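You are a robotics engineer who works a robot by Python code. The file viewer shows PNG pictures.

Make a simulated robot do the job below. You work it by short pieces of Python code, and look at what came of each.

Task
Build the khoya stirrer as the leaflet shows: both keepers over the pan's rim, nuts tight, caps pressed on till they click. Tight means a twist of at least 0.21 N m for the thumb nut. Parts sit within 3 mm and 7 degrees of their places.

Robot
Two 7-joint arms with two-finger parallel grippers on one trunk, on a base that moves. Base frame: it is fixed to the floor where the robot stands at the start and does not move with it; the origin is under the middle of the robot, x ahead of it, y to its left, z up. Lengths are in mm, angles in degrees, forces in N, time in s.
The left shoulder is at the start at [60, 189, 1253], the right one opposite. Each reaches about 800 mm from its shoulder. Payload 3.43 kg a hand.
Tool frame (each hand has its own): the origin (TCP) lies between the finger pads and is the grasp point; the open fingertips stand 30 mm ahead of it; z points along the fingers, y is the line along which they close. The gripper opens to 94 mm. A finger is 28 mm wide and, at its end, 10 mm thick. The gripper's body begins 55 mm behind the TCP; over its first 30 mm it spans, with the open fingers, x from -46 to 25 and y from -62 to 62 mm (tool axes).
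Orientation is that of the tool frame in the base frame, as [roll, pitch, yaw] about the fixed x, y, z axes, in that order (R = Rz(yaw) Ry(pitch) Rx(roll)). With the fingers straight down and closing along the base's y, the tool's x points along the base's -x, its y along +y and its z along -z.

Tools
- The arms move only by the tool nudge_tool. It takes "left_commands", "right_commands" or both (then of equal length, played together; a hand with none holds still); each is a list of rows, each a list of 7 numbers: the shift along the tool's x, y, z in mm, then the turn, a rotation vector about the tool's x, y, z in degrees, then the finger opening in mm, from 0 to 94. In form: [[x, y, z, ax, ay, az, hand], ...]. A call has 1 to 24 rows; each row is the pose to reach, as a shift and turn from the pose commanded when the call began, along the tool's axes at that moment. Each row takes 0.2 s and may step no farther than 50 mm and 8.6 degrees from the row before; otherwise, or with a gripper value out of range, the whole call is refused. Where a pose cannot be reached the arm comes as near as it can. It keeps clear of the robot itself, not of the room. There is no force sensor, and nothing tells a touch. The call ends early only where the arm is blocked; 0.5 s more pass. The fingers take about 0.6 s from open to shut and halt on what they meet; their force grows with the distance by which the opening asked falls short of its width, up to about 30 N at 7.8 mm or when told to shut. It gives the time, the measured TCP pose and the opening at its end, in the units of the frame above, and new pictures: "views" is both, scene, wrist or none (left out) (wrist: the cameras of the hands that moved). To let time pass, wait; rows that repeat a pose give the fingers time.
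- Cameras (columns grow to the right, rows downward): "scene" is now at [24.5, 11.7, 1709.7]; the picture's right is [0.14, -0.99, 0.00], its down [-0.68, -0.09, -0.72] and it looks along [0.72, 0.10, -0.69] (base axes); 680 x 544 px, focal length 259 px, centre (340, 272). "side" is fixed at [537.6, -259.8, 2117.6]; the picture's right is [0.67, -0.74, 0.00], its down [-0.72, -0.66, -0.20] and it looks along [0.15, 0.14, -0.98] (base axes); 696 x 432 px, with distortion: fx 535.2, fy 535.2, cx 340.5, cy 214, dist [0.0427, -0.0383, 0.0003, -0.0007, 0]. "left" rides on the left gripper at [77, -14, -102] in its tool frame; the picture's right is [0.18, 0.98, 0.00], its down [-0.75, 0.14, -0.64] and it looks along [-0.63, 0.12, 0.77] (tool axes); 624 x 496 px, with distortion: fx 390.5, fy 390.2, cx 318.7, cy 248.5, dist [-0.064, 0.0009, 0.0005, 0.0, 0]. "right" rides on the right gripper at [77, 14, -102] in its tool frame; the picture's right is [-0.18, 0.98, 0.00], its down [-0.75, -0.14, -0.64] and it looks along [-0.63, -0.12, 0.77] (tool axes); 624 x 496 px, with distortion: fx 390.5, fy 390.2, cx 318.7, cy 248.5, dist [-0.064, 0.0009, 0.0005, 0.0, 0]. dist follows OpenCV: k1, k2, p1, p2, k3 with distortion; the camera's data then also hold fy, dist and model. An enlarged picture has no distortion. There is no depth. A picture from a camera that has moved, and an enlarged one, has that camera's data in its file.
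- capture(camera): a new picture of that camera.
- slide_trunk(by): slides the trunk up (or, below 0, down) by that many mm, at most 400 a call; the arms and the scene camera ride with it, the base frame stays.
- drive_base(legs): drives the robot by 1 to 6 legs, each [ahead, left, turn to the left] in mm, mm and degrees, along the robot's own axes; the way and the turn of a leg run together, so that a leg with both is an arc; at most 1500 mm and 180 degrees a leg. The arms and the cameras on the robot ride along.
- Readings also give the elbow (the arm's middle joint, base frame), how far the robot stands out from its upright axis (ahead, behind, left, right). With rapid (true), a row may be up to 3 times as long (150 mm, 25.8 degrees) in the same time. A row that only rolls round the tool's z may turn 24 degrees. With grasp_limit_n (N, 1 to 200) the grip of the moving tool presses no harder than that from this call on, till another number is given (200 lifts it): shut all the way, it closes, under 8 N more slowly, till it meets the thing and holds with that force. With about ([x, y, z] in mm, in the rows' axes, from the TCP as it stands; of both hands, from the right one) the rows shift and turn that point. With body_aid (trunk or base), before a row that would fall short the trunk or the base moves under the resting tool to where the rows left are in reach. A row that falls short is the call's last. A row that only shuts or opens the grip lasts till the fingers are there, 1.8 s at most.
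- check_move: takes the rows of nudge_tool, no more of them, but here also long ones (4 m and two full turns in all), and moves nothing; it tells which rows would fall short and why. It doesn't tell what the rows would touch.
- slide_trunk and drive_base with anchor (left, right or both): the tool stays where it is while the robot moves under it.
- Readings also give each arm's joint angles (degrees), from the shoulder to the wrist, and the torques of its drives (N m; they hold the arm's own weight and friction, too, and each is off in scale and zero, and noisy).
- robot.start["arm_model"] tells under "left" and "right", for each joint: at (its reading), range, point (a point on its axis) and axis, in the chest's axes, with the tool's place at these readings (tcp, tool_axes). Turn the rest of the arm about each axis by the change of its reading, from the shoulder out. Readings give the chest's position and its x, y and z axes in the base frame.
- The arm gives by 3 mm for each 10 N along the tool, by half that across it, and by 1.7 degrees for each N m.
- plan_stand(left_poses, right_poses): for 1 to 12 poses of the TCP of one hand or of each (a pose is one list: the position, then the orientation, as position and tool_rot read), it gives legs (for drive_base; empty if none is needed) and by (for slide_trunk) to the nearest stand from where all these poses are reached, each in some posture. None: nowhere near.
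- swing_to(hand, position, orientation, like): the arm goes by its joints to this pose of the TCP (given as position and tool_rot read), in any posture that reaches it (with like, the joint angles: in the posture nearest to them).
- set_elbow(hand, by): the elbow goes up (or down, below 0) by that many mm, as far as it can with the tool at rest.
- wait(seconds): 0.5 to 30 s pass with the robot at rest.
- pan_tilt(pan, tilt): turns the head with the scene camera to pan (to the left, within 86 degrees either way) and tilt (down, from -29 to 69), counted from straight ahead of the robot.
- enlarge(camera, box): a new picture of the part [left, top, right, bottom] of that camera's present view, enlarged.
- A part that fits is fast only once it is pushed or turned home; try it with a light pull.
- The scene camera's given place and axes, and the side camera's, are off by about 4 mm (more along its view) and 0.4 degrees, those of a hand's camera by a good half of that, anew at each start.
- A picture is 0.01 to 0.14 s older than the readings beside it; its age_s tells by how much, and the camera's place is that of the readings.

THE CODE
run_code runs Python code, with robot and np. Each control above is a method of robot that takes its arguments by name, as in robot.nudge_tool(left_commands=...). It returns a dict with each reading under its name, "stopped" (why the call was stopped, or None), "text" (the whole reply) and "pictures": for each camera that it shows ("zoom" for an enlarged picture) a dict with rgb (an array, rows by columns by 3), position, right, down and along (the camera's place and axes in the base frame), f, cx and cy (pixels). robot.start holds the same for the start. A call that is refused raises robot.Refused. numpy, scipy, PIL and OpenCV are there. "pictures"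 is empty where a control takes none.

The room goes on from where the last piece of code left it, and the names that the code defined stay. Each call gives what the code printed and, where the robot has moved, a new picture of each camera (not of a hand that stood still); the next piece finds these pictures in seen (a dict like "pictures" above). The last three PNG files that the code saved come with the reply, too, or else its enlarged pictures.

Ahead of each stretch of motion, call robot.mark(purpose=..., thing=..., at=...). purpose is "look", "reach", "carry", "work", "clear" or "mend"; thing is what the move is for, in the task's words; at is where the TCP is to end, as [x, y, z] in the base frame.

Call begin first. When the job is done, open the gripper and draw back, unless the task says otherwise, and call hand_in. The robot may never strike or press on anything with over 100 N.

Request:
begin()

```text
The code runs in /workdir/runs/start0.
time: 0.0
left_position: [381.6, 160.0, 1133.5]
left_tool_rot: [180.0, 0.0, 180.0]
left_grip_width: 94.1
left_joint angles: [-5.2, 10.6, 16.6, 116.1, 0.0, 36.7, 5.1]
left_joint torques: [-0.46, -9.92, -8.58, -4.59, -0.01, -0.03, 0.0]
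left_elbow: [192.1, 177.3, 1532.7]
right_position: [331.5, -113.7, 1083.9]
right_tool_rot: [-180.0, -0.1, -179.9]
right_grip_width: 94.1
right_joint angles: [-15.5, 13.7, 16.1, 128.2, 0.0, 22.1, 15.5]
right_joint torques: [0.04, -7.69, -6.74, -3.76, -0.03, 0.0, -0.06]
right_elbow: [200.9, -150.8, 1525.7]
trunk travel left (down, up): [-825.0, 165.0]
robot x, y, heading: [-0.7, -2.7, -0.2]
stands out: [428.0, 230.0, 260.0, 269.0]
chest position: [0.6, 1.1, 1251.8]
chest axes: [[1.0, 0.0, -0.0012], [0.0, 1.0, -0.0001], [0.0012, 0.0001, 1.0]]
head pan, tilt: [7.9, 43.6]
at 0 s; pictures: scene, right, left, side
```

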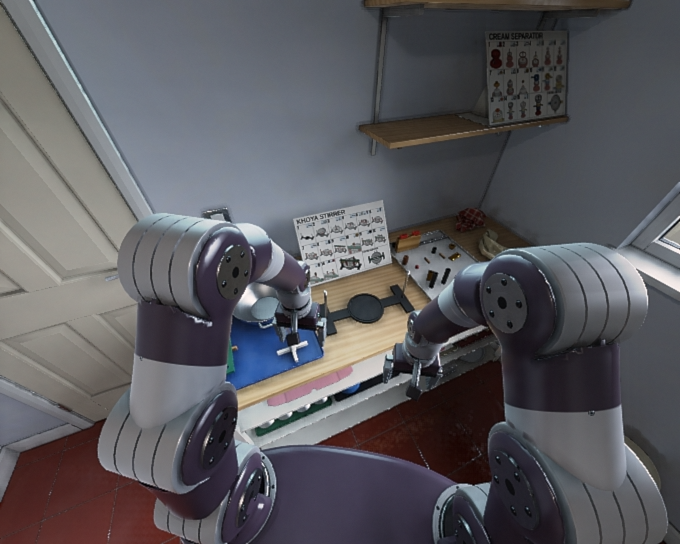

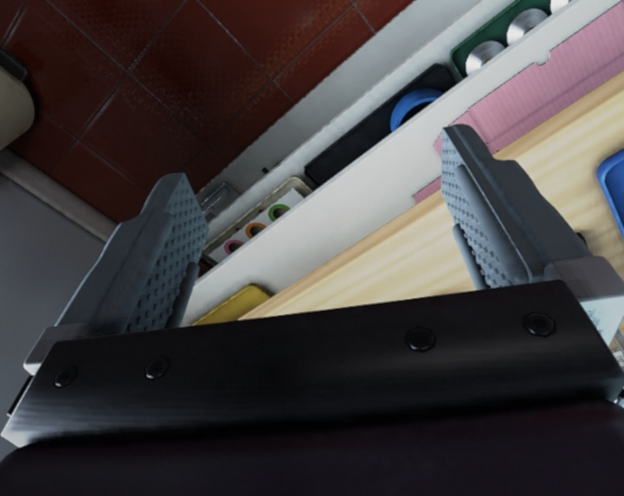

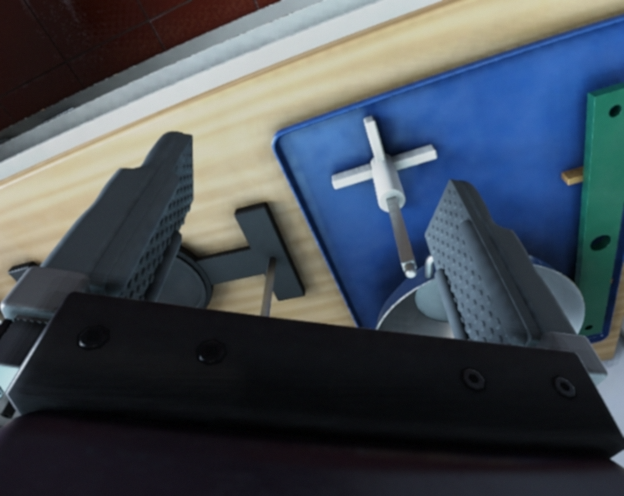

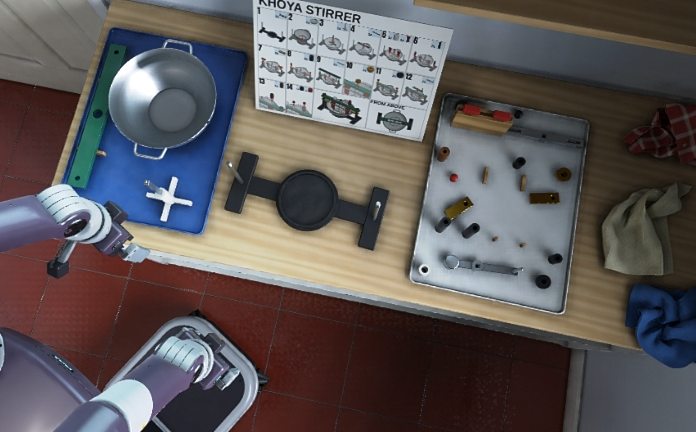

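```python
import numpy as np
from PIL import Image
def save(p,name,scale=1):
    im=Image.fromarray(p['rgb'])
    if scale!=1: im=im.resize((int(im.width*scale),int(im.height*scale)),Image.LANCZOS)
    im.save(name)
r=robot.enlarge(camera='side',box=[245,0,460,150]); p=r['pictures']['zoom']; print(p['rgb'].shape, {k:v for k,v in p.items() if k!='rgb'})
save(p,'a.png',1.5)
r=robot.enlarge(camera='scene',box=[285,190,400,290]); p=r['pictures']['zoom']; print(p['rgb'].shape, {k:v for k,v in p.items() if k!='rgb'})
save(p,'b.png',1.5)
print(r['text'])
print(robot.start.keys())
print(robot.start['arm_model'])
```

```text
(434, 696, 3) {'position': array([ 537.6, -259.8, 2117.6]), 'right': array([ 0.6736, -0.7391,  0.    ]), 'down': array([-0.7236, -0.6595, -0.2033]), 'along': array([ 0.1503,  0.137 , -0.9791]), 'f': 1559.7, 'cx': 312.9, 'cy': 620.2, 'age_s': 0.122}
(544, 680, 3) {'position': array([  24.5,   11.7, 1709.7]), 'right': array([ 0.1366, -0.9906,  0.    ]), 'down': array([-0.6834, -0.0942, -0.7239]), 'along': array([ 0.7171,  0.0989, -0.6899]), 'f': 1407.4, 'cx': 326.4, 'cy': 446.1, 'age_s': 0.127}
5.44 times; it has an f, cx and cy of its own
dict_keys(['stopped', 'text', 'time', 'left_position', 'left_tool_rot', 'left_grip_width', 'left_joint angles', 'left_joint torques', 'left_elbow', 'right_position', 'right_tool_rot', 'right_grip_width', 'right_joint angles', 'right_joint torques', 'right_elbow', 'trunk travel left (down, up)', 'robot x, y, heading', 'stands out', 'chest position', 'chest axes', 'head pan, tilt', 'pictures', 'arm_model'])
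{'left': {'at': [-5.17, 10.55, 16.59, 116.12, 0.05, 36.68, 5.11], 'range': [[-129.0, 129.0], [-18.0, 155.0], [-26.0, 95.0], [2.0, 147.0], [-164.0, 164.0], [-115.0, 55.0], [-172.0, 172.0]], 'point': [[58.6, 188.7, -99.5], [58.5, 188.6, 0.5], [87.3, 186.0, 156.6], [190.0, 176.7, 282.2], [269.3, 169.5, 233.7], [379.1, 159.6, 86.4], [379.2, 159.6, 16.4]], 'axis': [[-0.0012, -0.0001, 1.0], [0.0901, 0.9959, 0.0002], [0.0901, 0.9959, 0.0002], [0.0901, 0.9959, 0.0002], [-0.5967, 0.0538, 0.8007], [0.0894, 0.996, -0.0003], [-0.0021, 0.0004, 1.0]], 'slides': [False, False, False, False, False, False, False], 'tcp': [379.5, 159.5, -118.6], 'tool_axes': [[-1.0, 0.0003, -0.0021], [0.0003, 1.0, -0.0004], [0.0021, -0.0004, -1.0]]}, 'right': {'at': [-15.49, 13.67, 16.06, 128.19, -0.01, 22.08, 15.5], 'range': [[-129.0, 129.0], [-18.0, 155.0], [-26.0, 95.0], [2.0, 147.0], [-164.0, 164.0], [-115.0, 55.0], [-172.0, 172.0]], 'point': [[58.6, -189.0, -99.6], [58.5, -189.0, 0.4], [94.5, -179.0, 154.8], [199.2, -150.0, 275.5], [261.6, -132.7, 208.5], [328.5, -114.2, 38.1], [328.6, -114.2, -31.9]], 'axis': [[0.0012, 0.0001, -1.0], [-0.2671, 0.9637, -0.0002], [-0.2671, 0.9637, -0.0002], [-0.2671, 0.9637, -0.0002], [0.3633, 0.1005, -0.9262], [-0.2673, 0.9636, -0.0003], [0.0012, 0.0001, -1.0]], 'slides': [False, False, False, False, False, False, False], 'tcp': [328.7, -114.2, -166.9], 'tool_axes': [[-1.0, -0.0001, -0.0012], [-0.0001, 1.0, 0.0001], [0.0012, 0.0001, -1.0]]}}
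at 0 s; pictures: a.png, b.png
```

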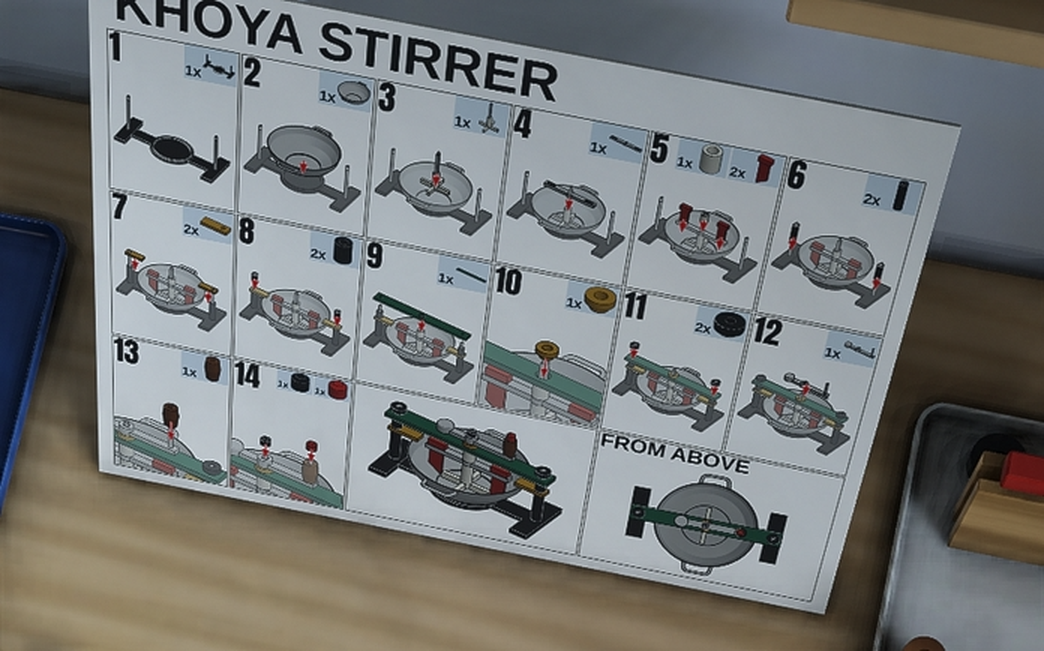

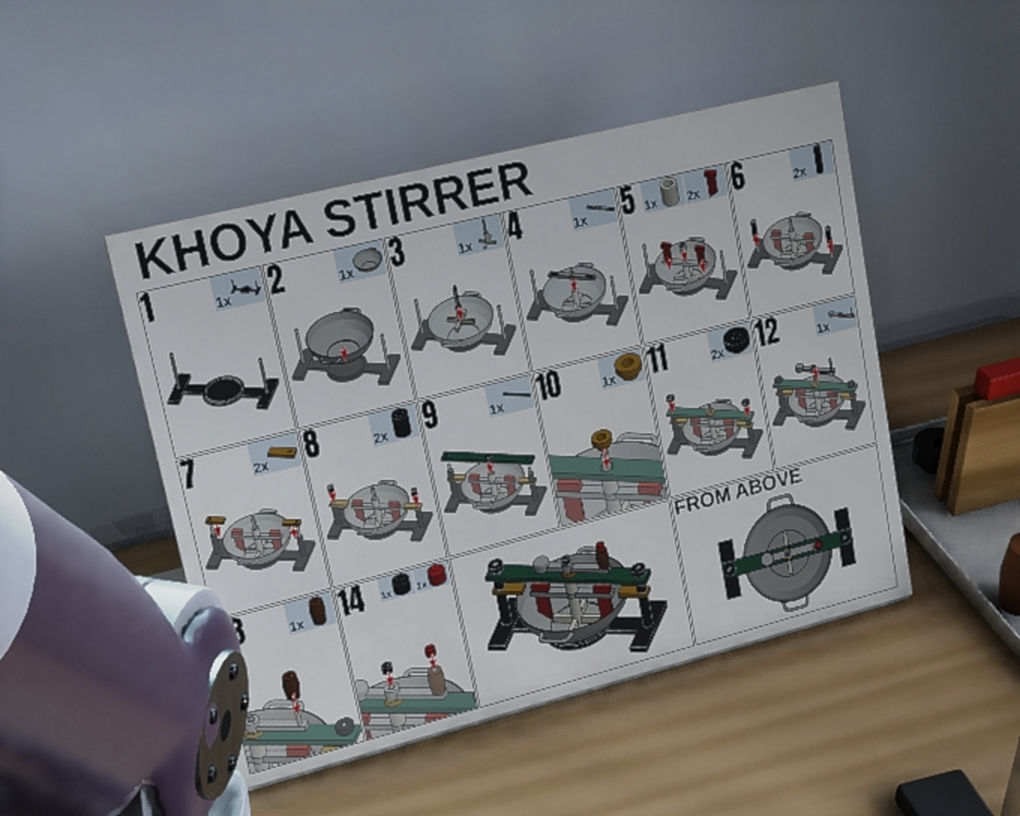

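```python
def zoom(cam,box,name=None,scale=1.5):
    r=robot.enlarge(camera=cam,box=box); p=r['pictures']['zoom']
    if name: save(p,name,scale)
    return p
zoom('side',[250,0,350,62],'a.png',2)
zoom('side',[345,15,445,77],'b.png',2)
zoom('side',[250,45,350,107+10],'c.png',2)
```

```text
at 0 s; pictures: a.png, b.png, c.png
```

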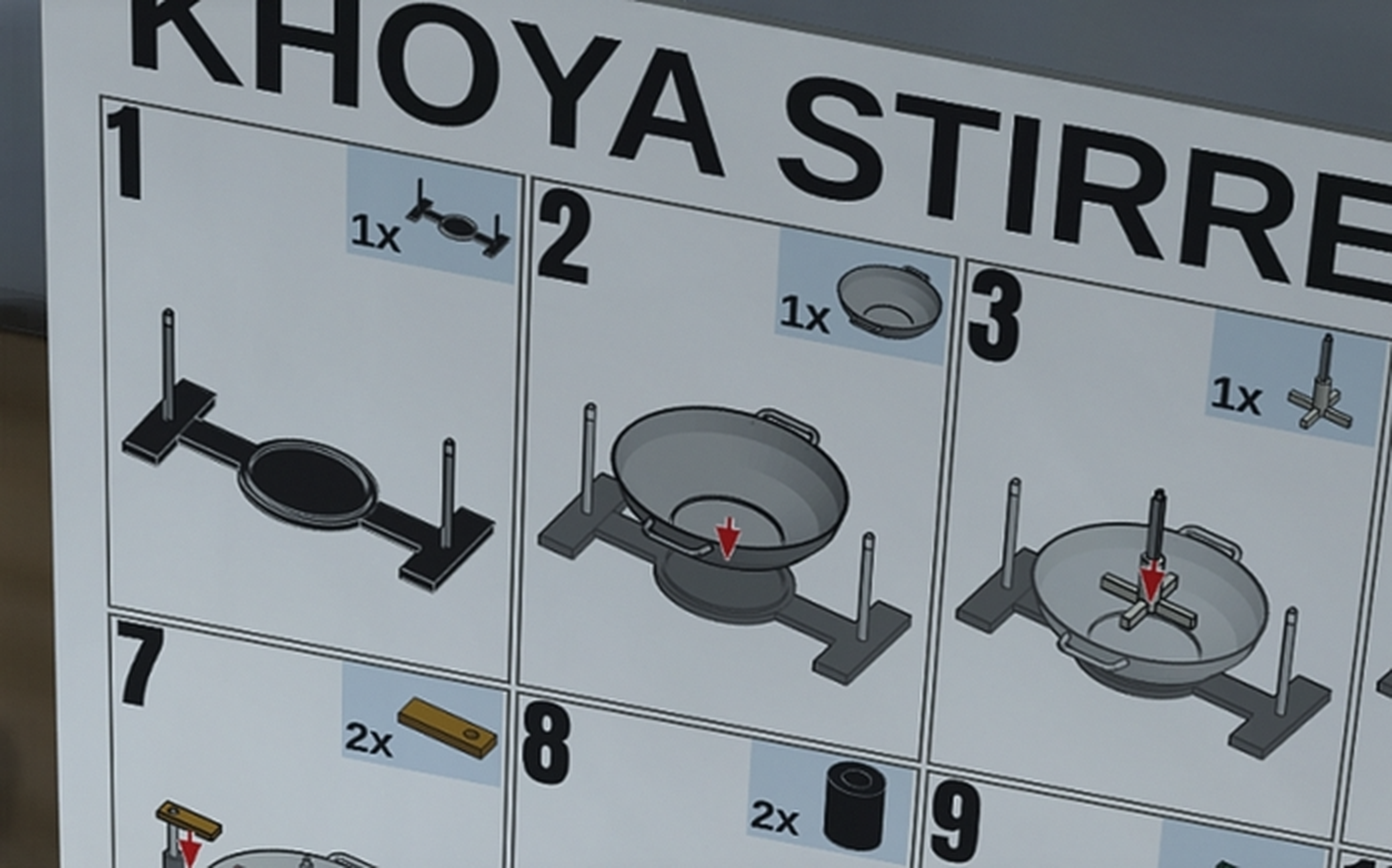

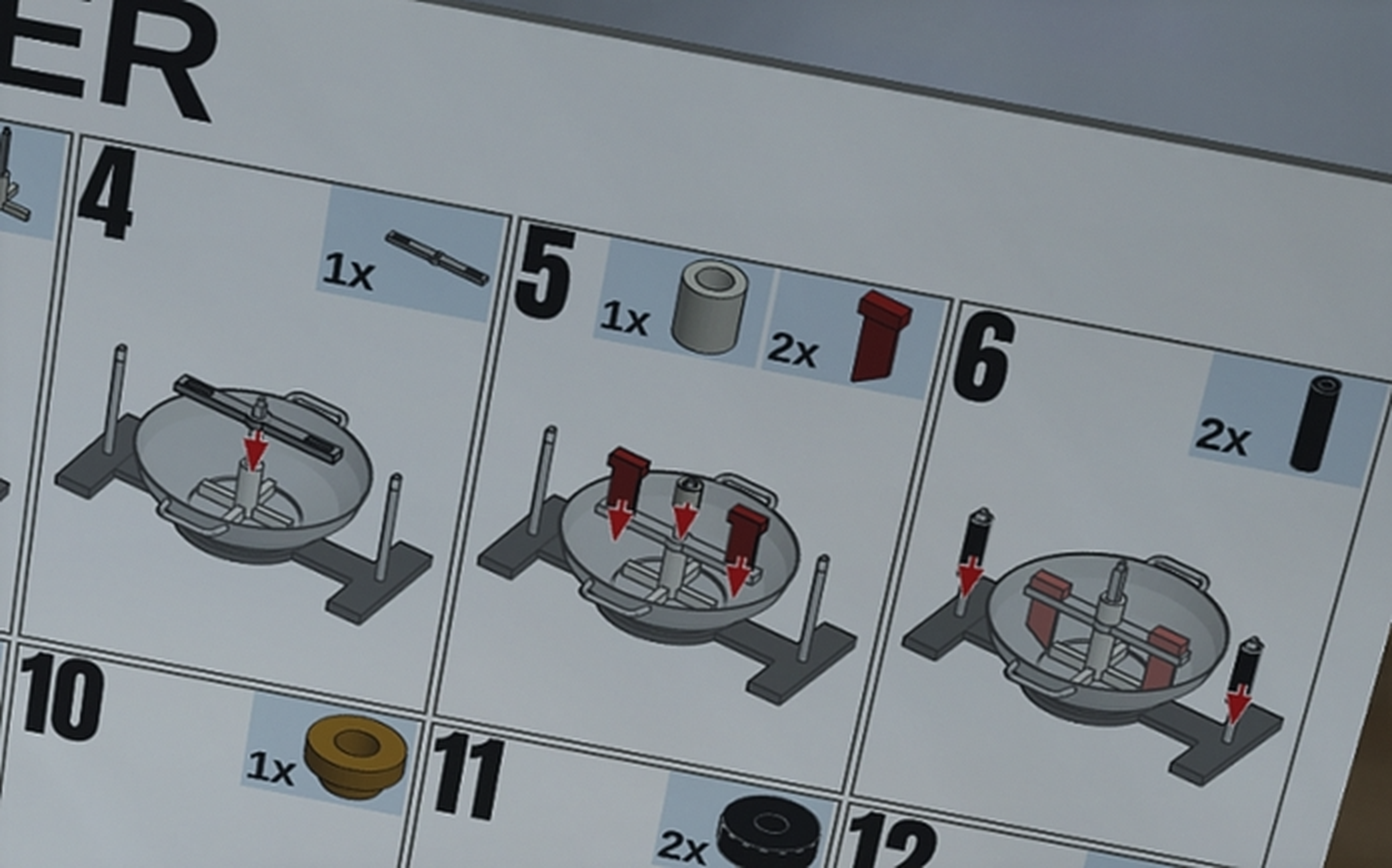

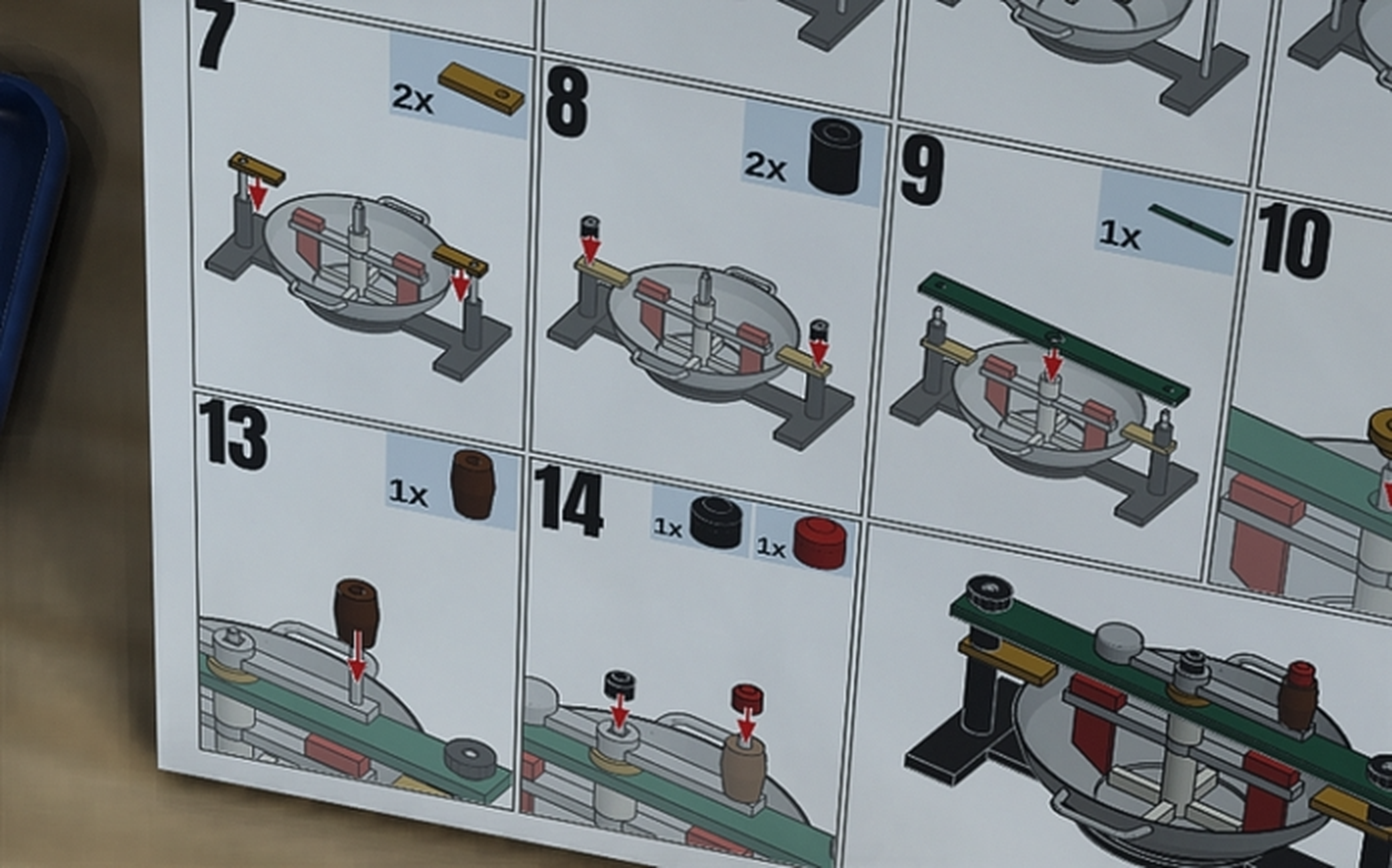

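```python
zoom('side',[335,55,445,140],'a.png',2)
zoom('side',[410,85,600,205],'b.png',2)
zoom('side',[400,195,590,320],'c.png',2)
```

```text
at 0 s; pictures: a.png, b.png, c.png
```

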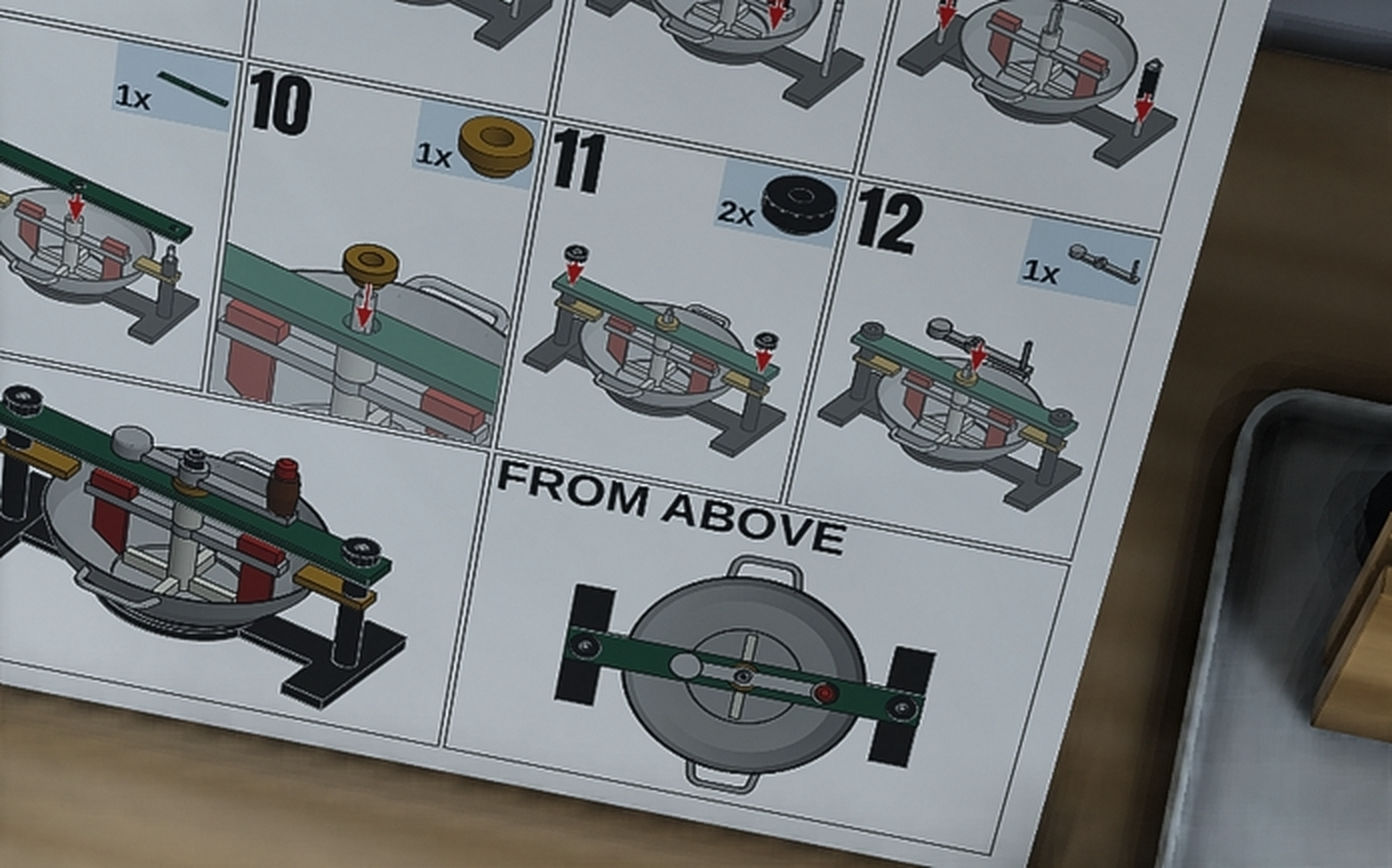

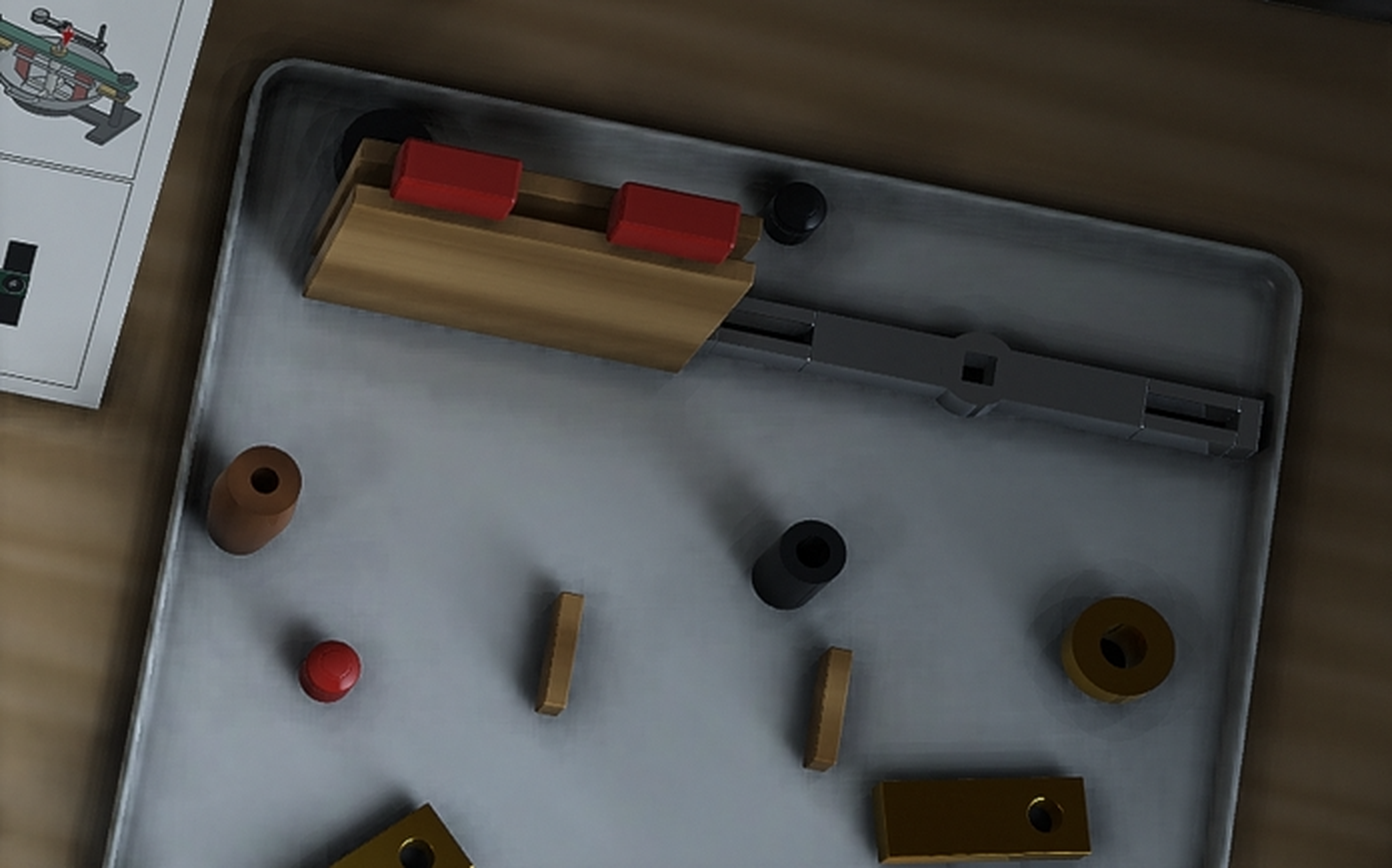

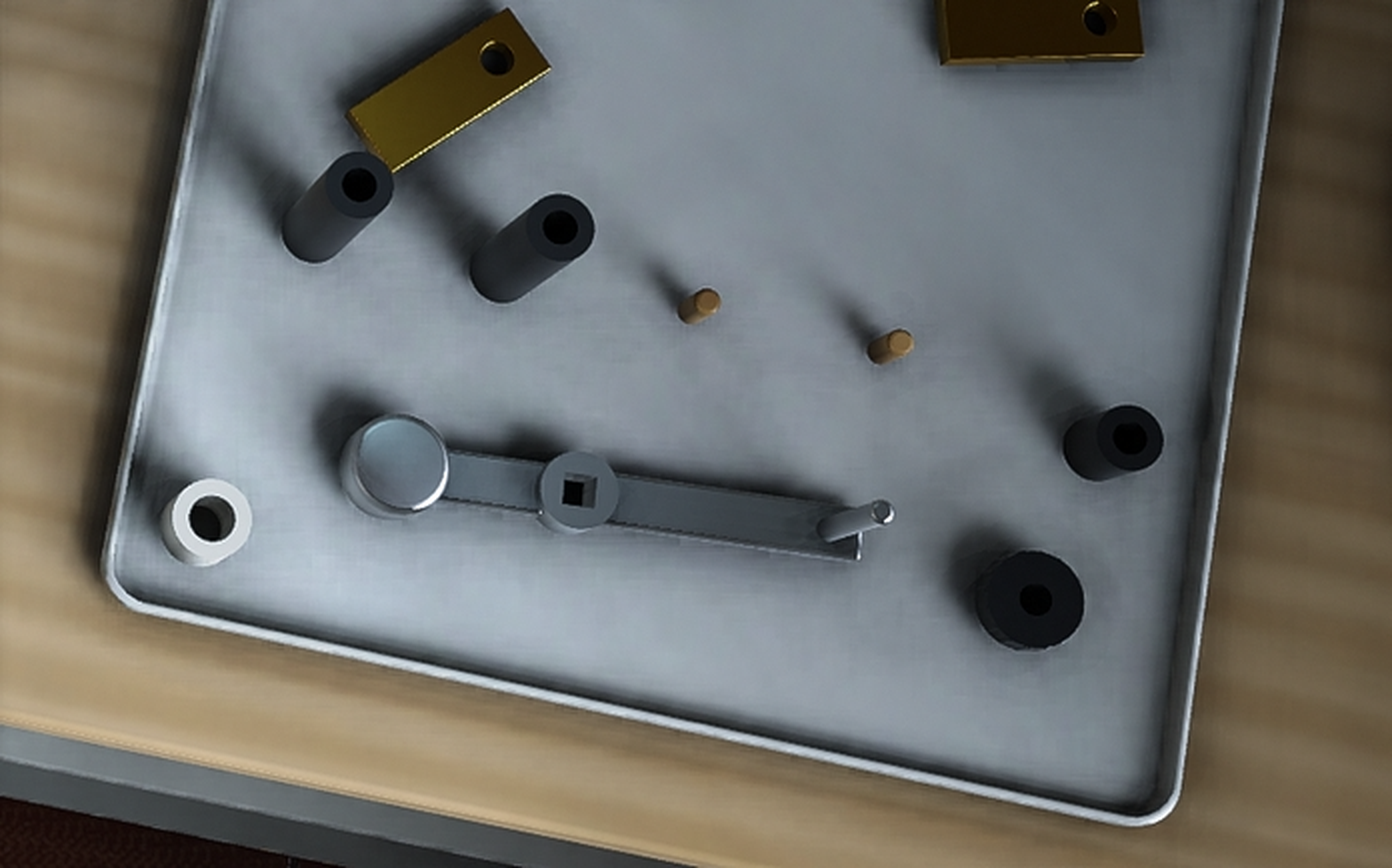

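```python
zoom('side',[55,20,255,145],'a.png',2)
zoom('side',[55,120,255,245],'b.png',2)
zoom('side',[210,135,410,260],'c.png',2)
```

```text
at 0 s; pictures: a.png, b.png, c.png
```

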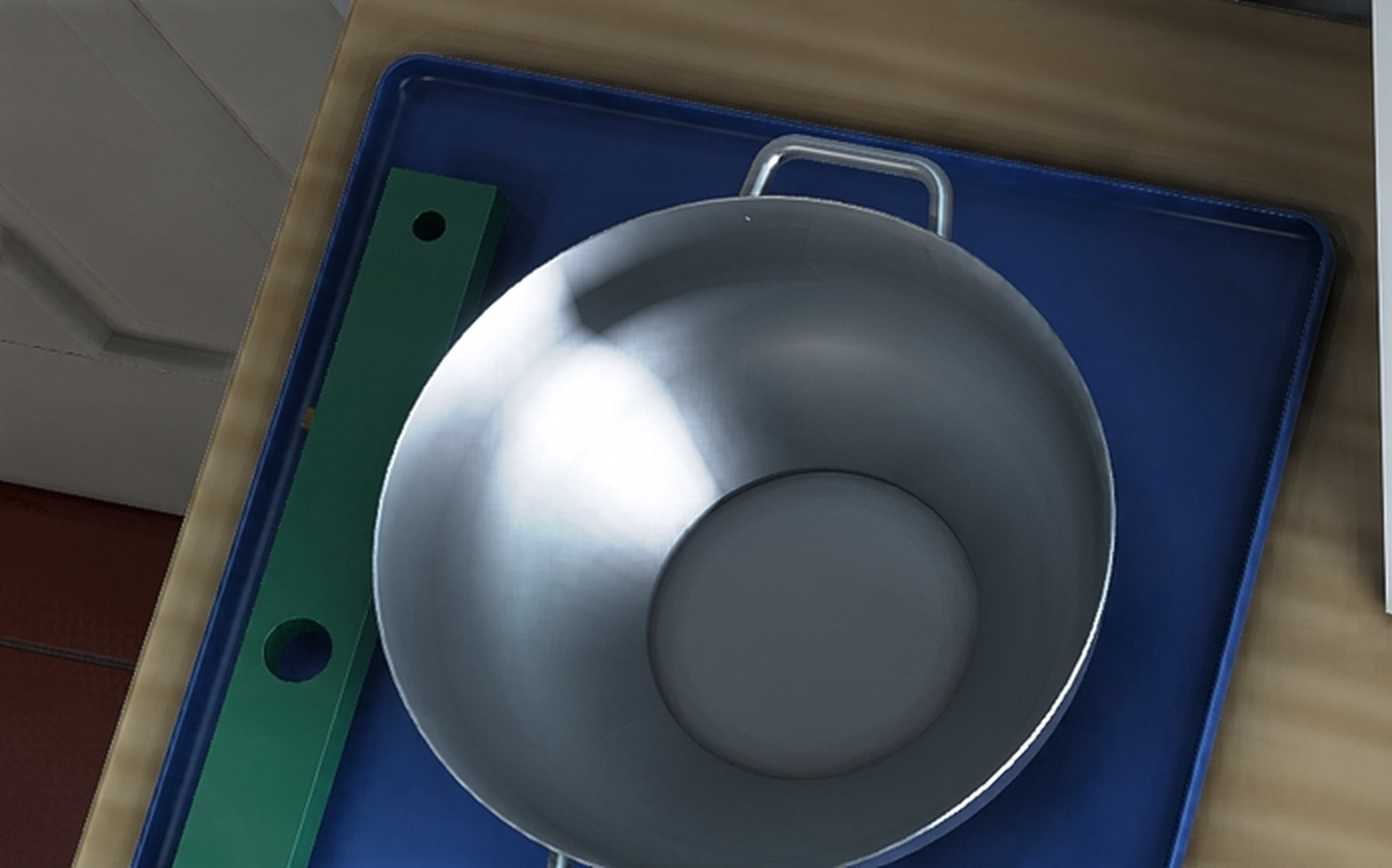

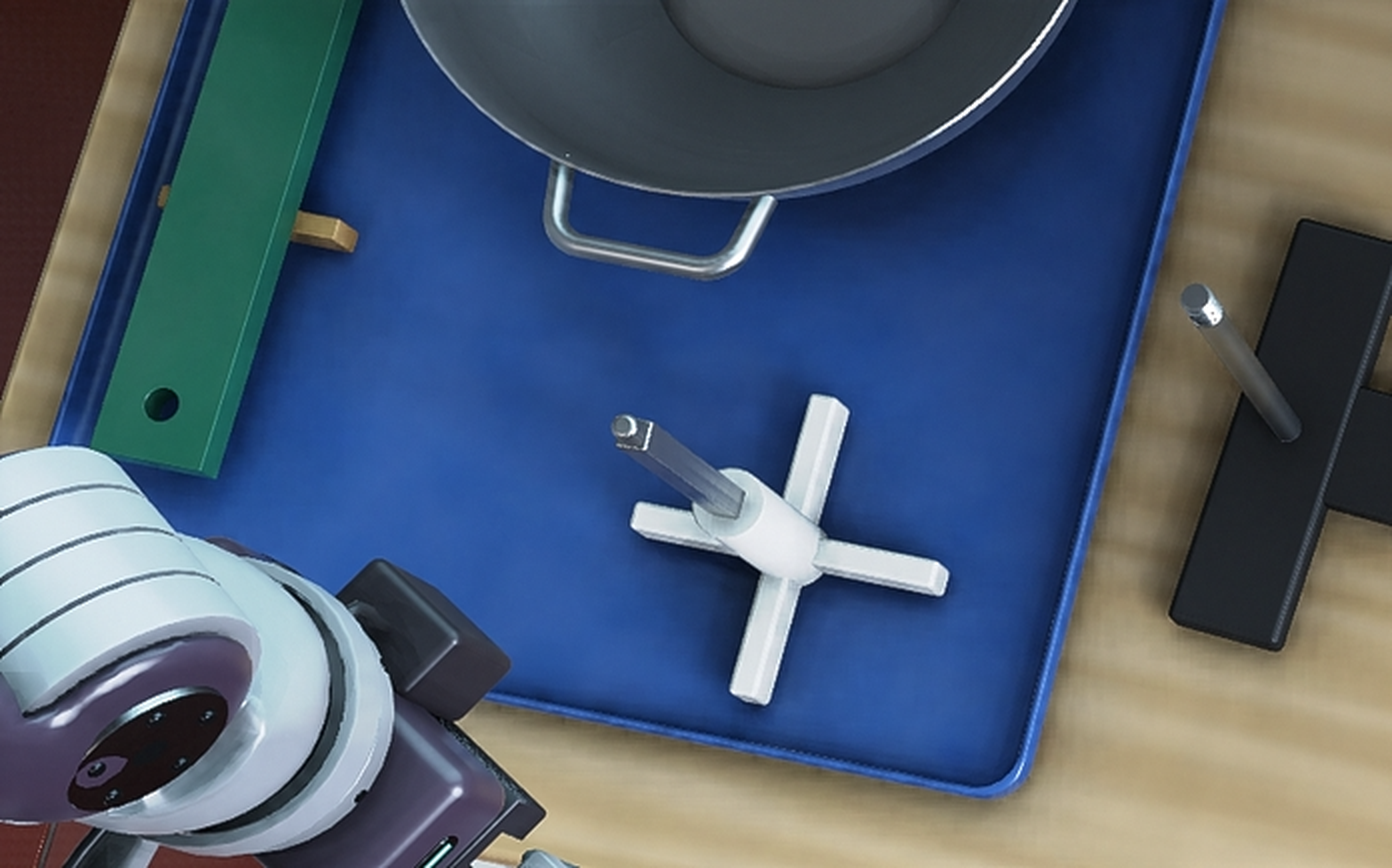

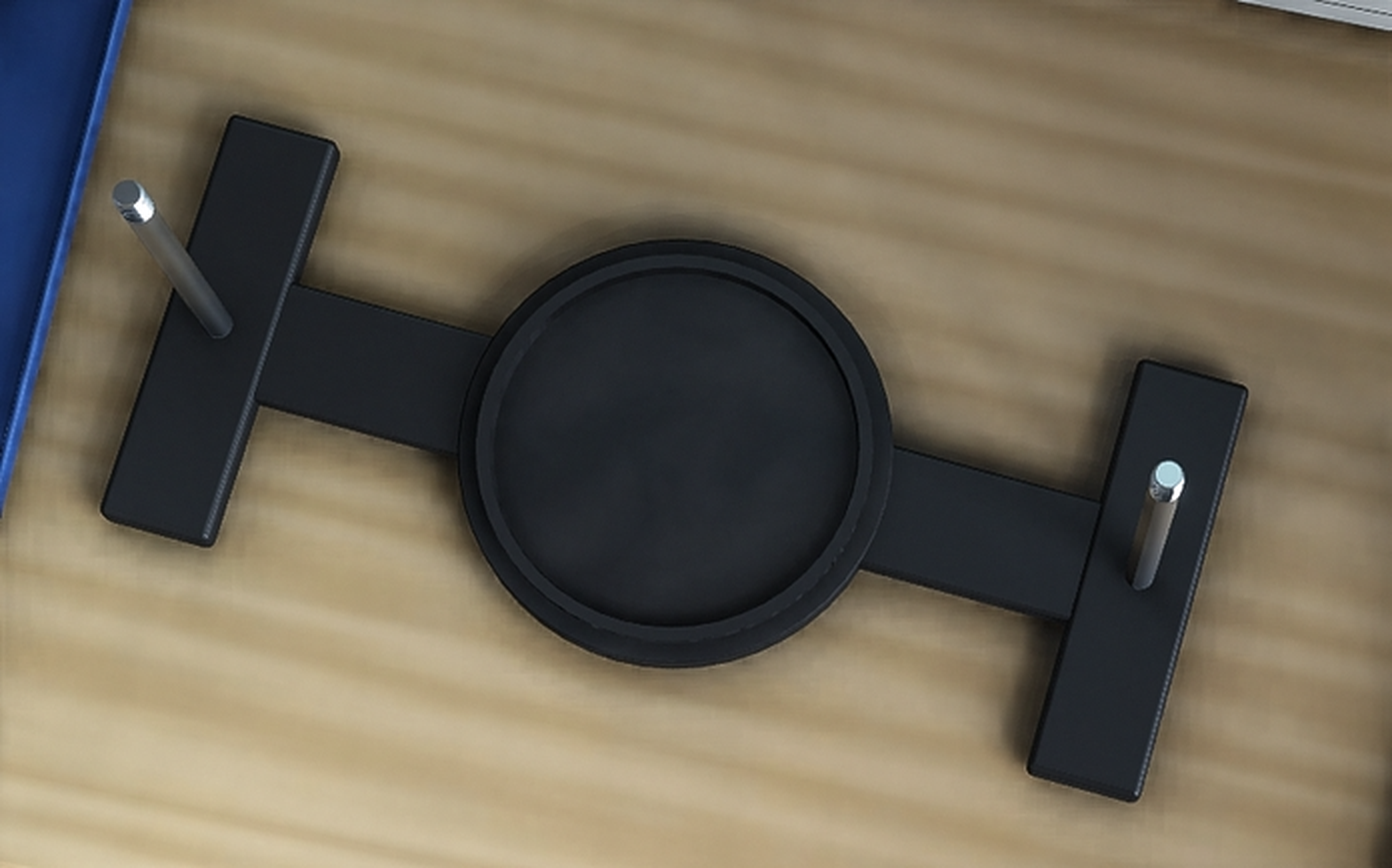

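```python
zoom('scene',[385,215,495,303],'a.png',2)
zoom('scene',[315,265,425,353],'b.png',2)
zoom('scene',[220,285,340,385],'c.png',2)
```

```text
at 0 s; pictures: a.png, b.png, c.png
```

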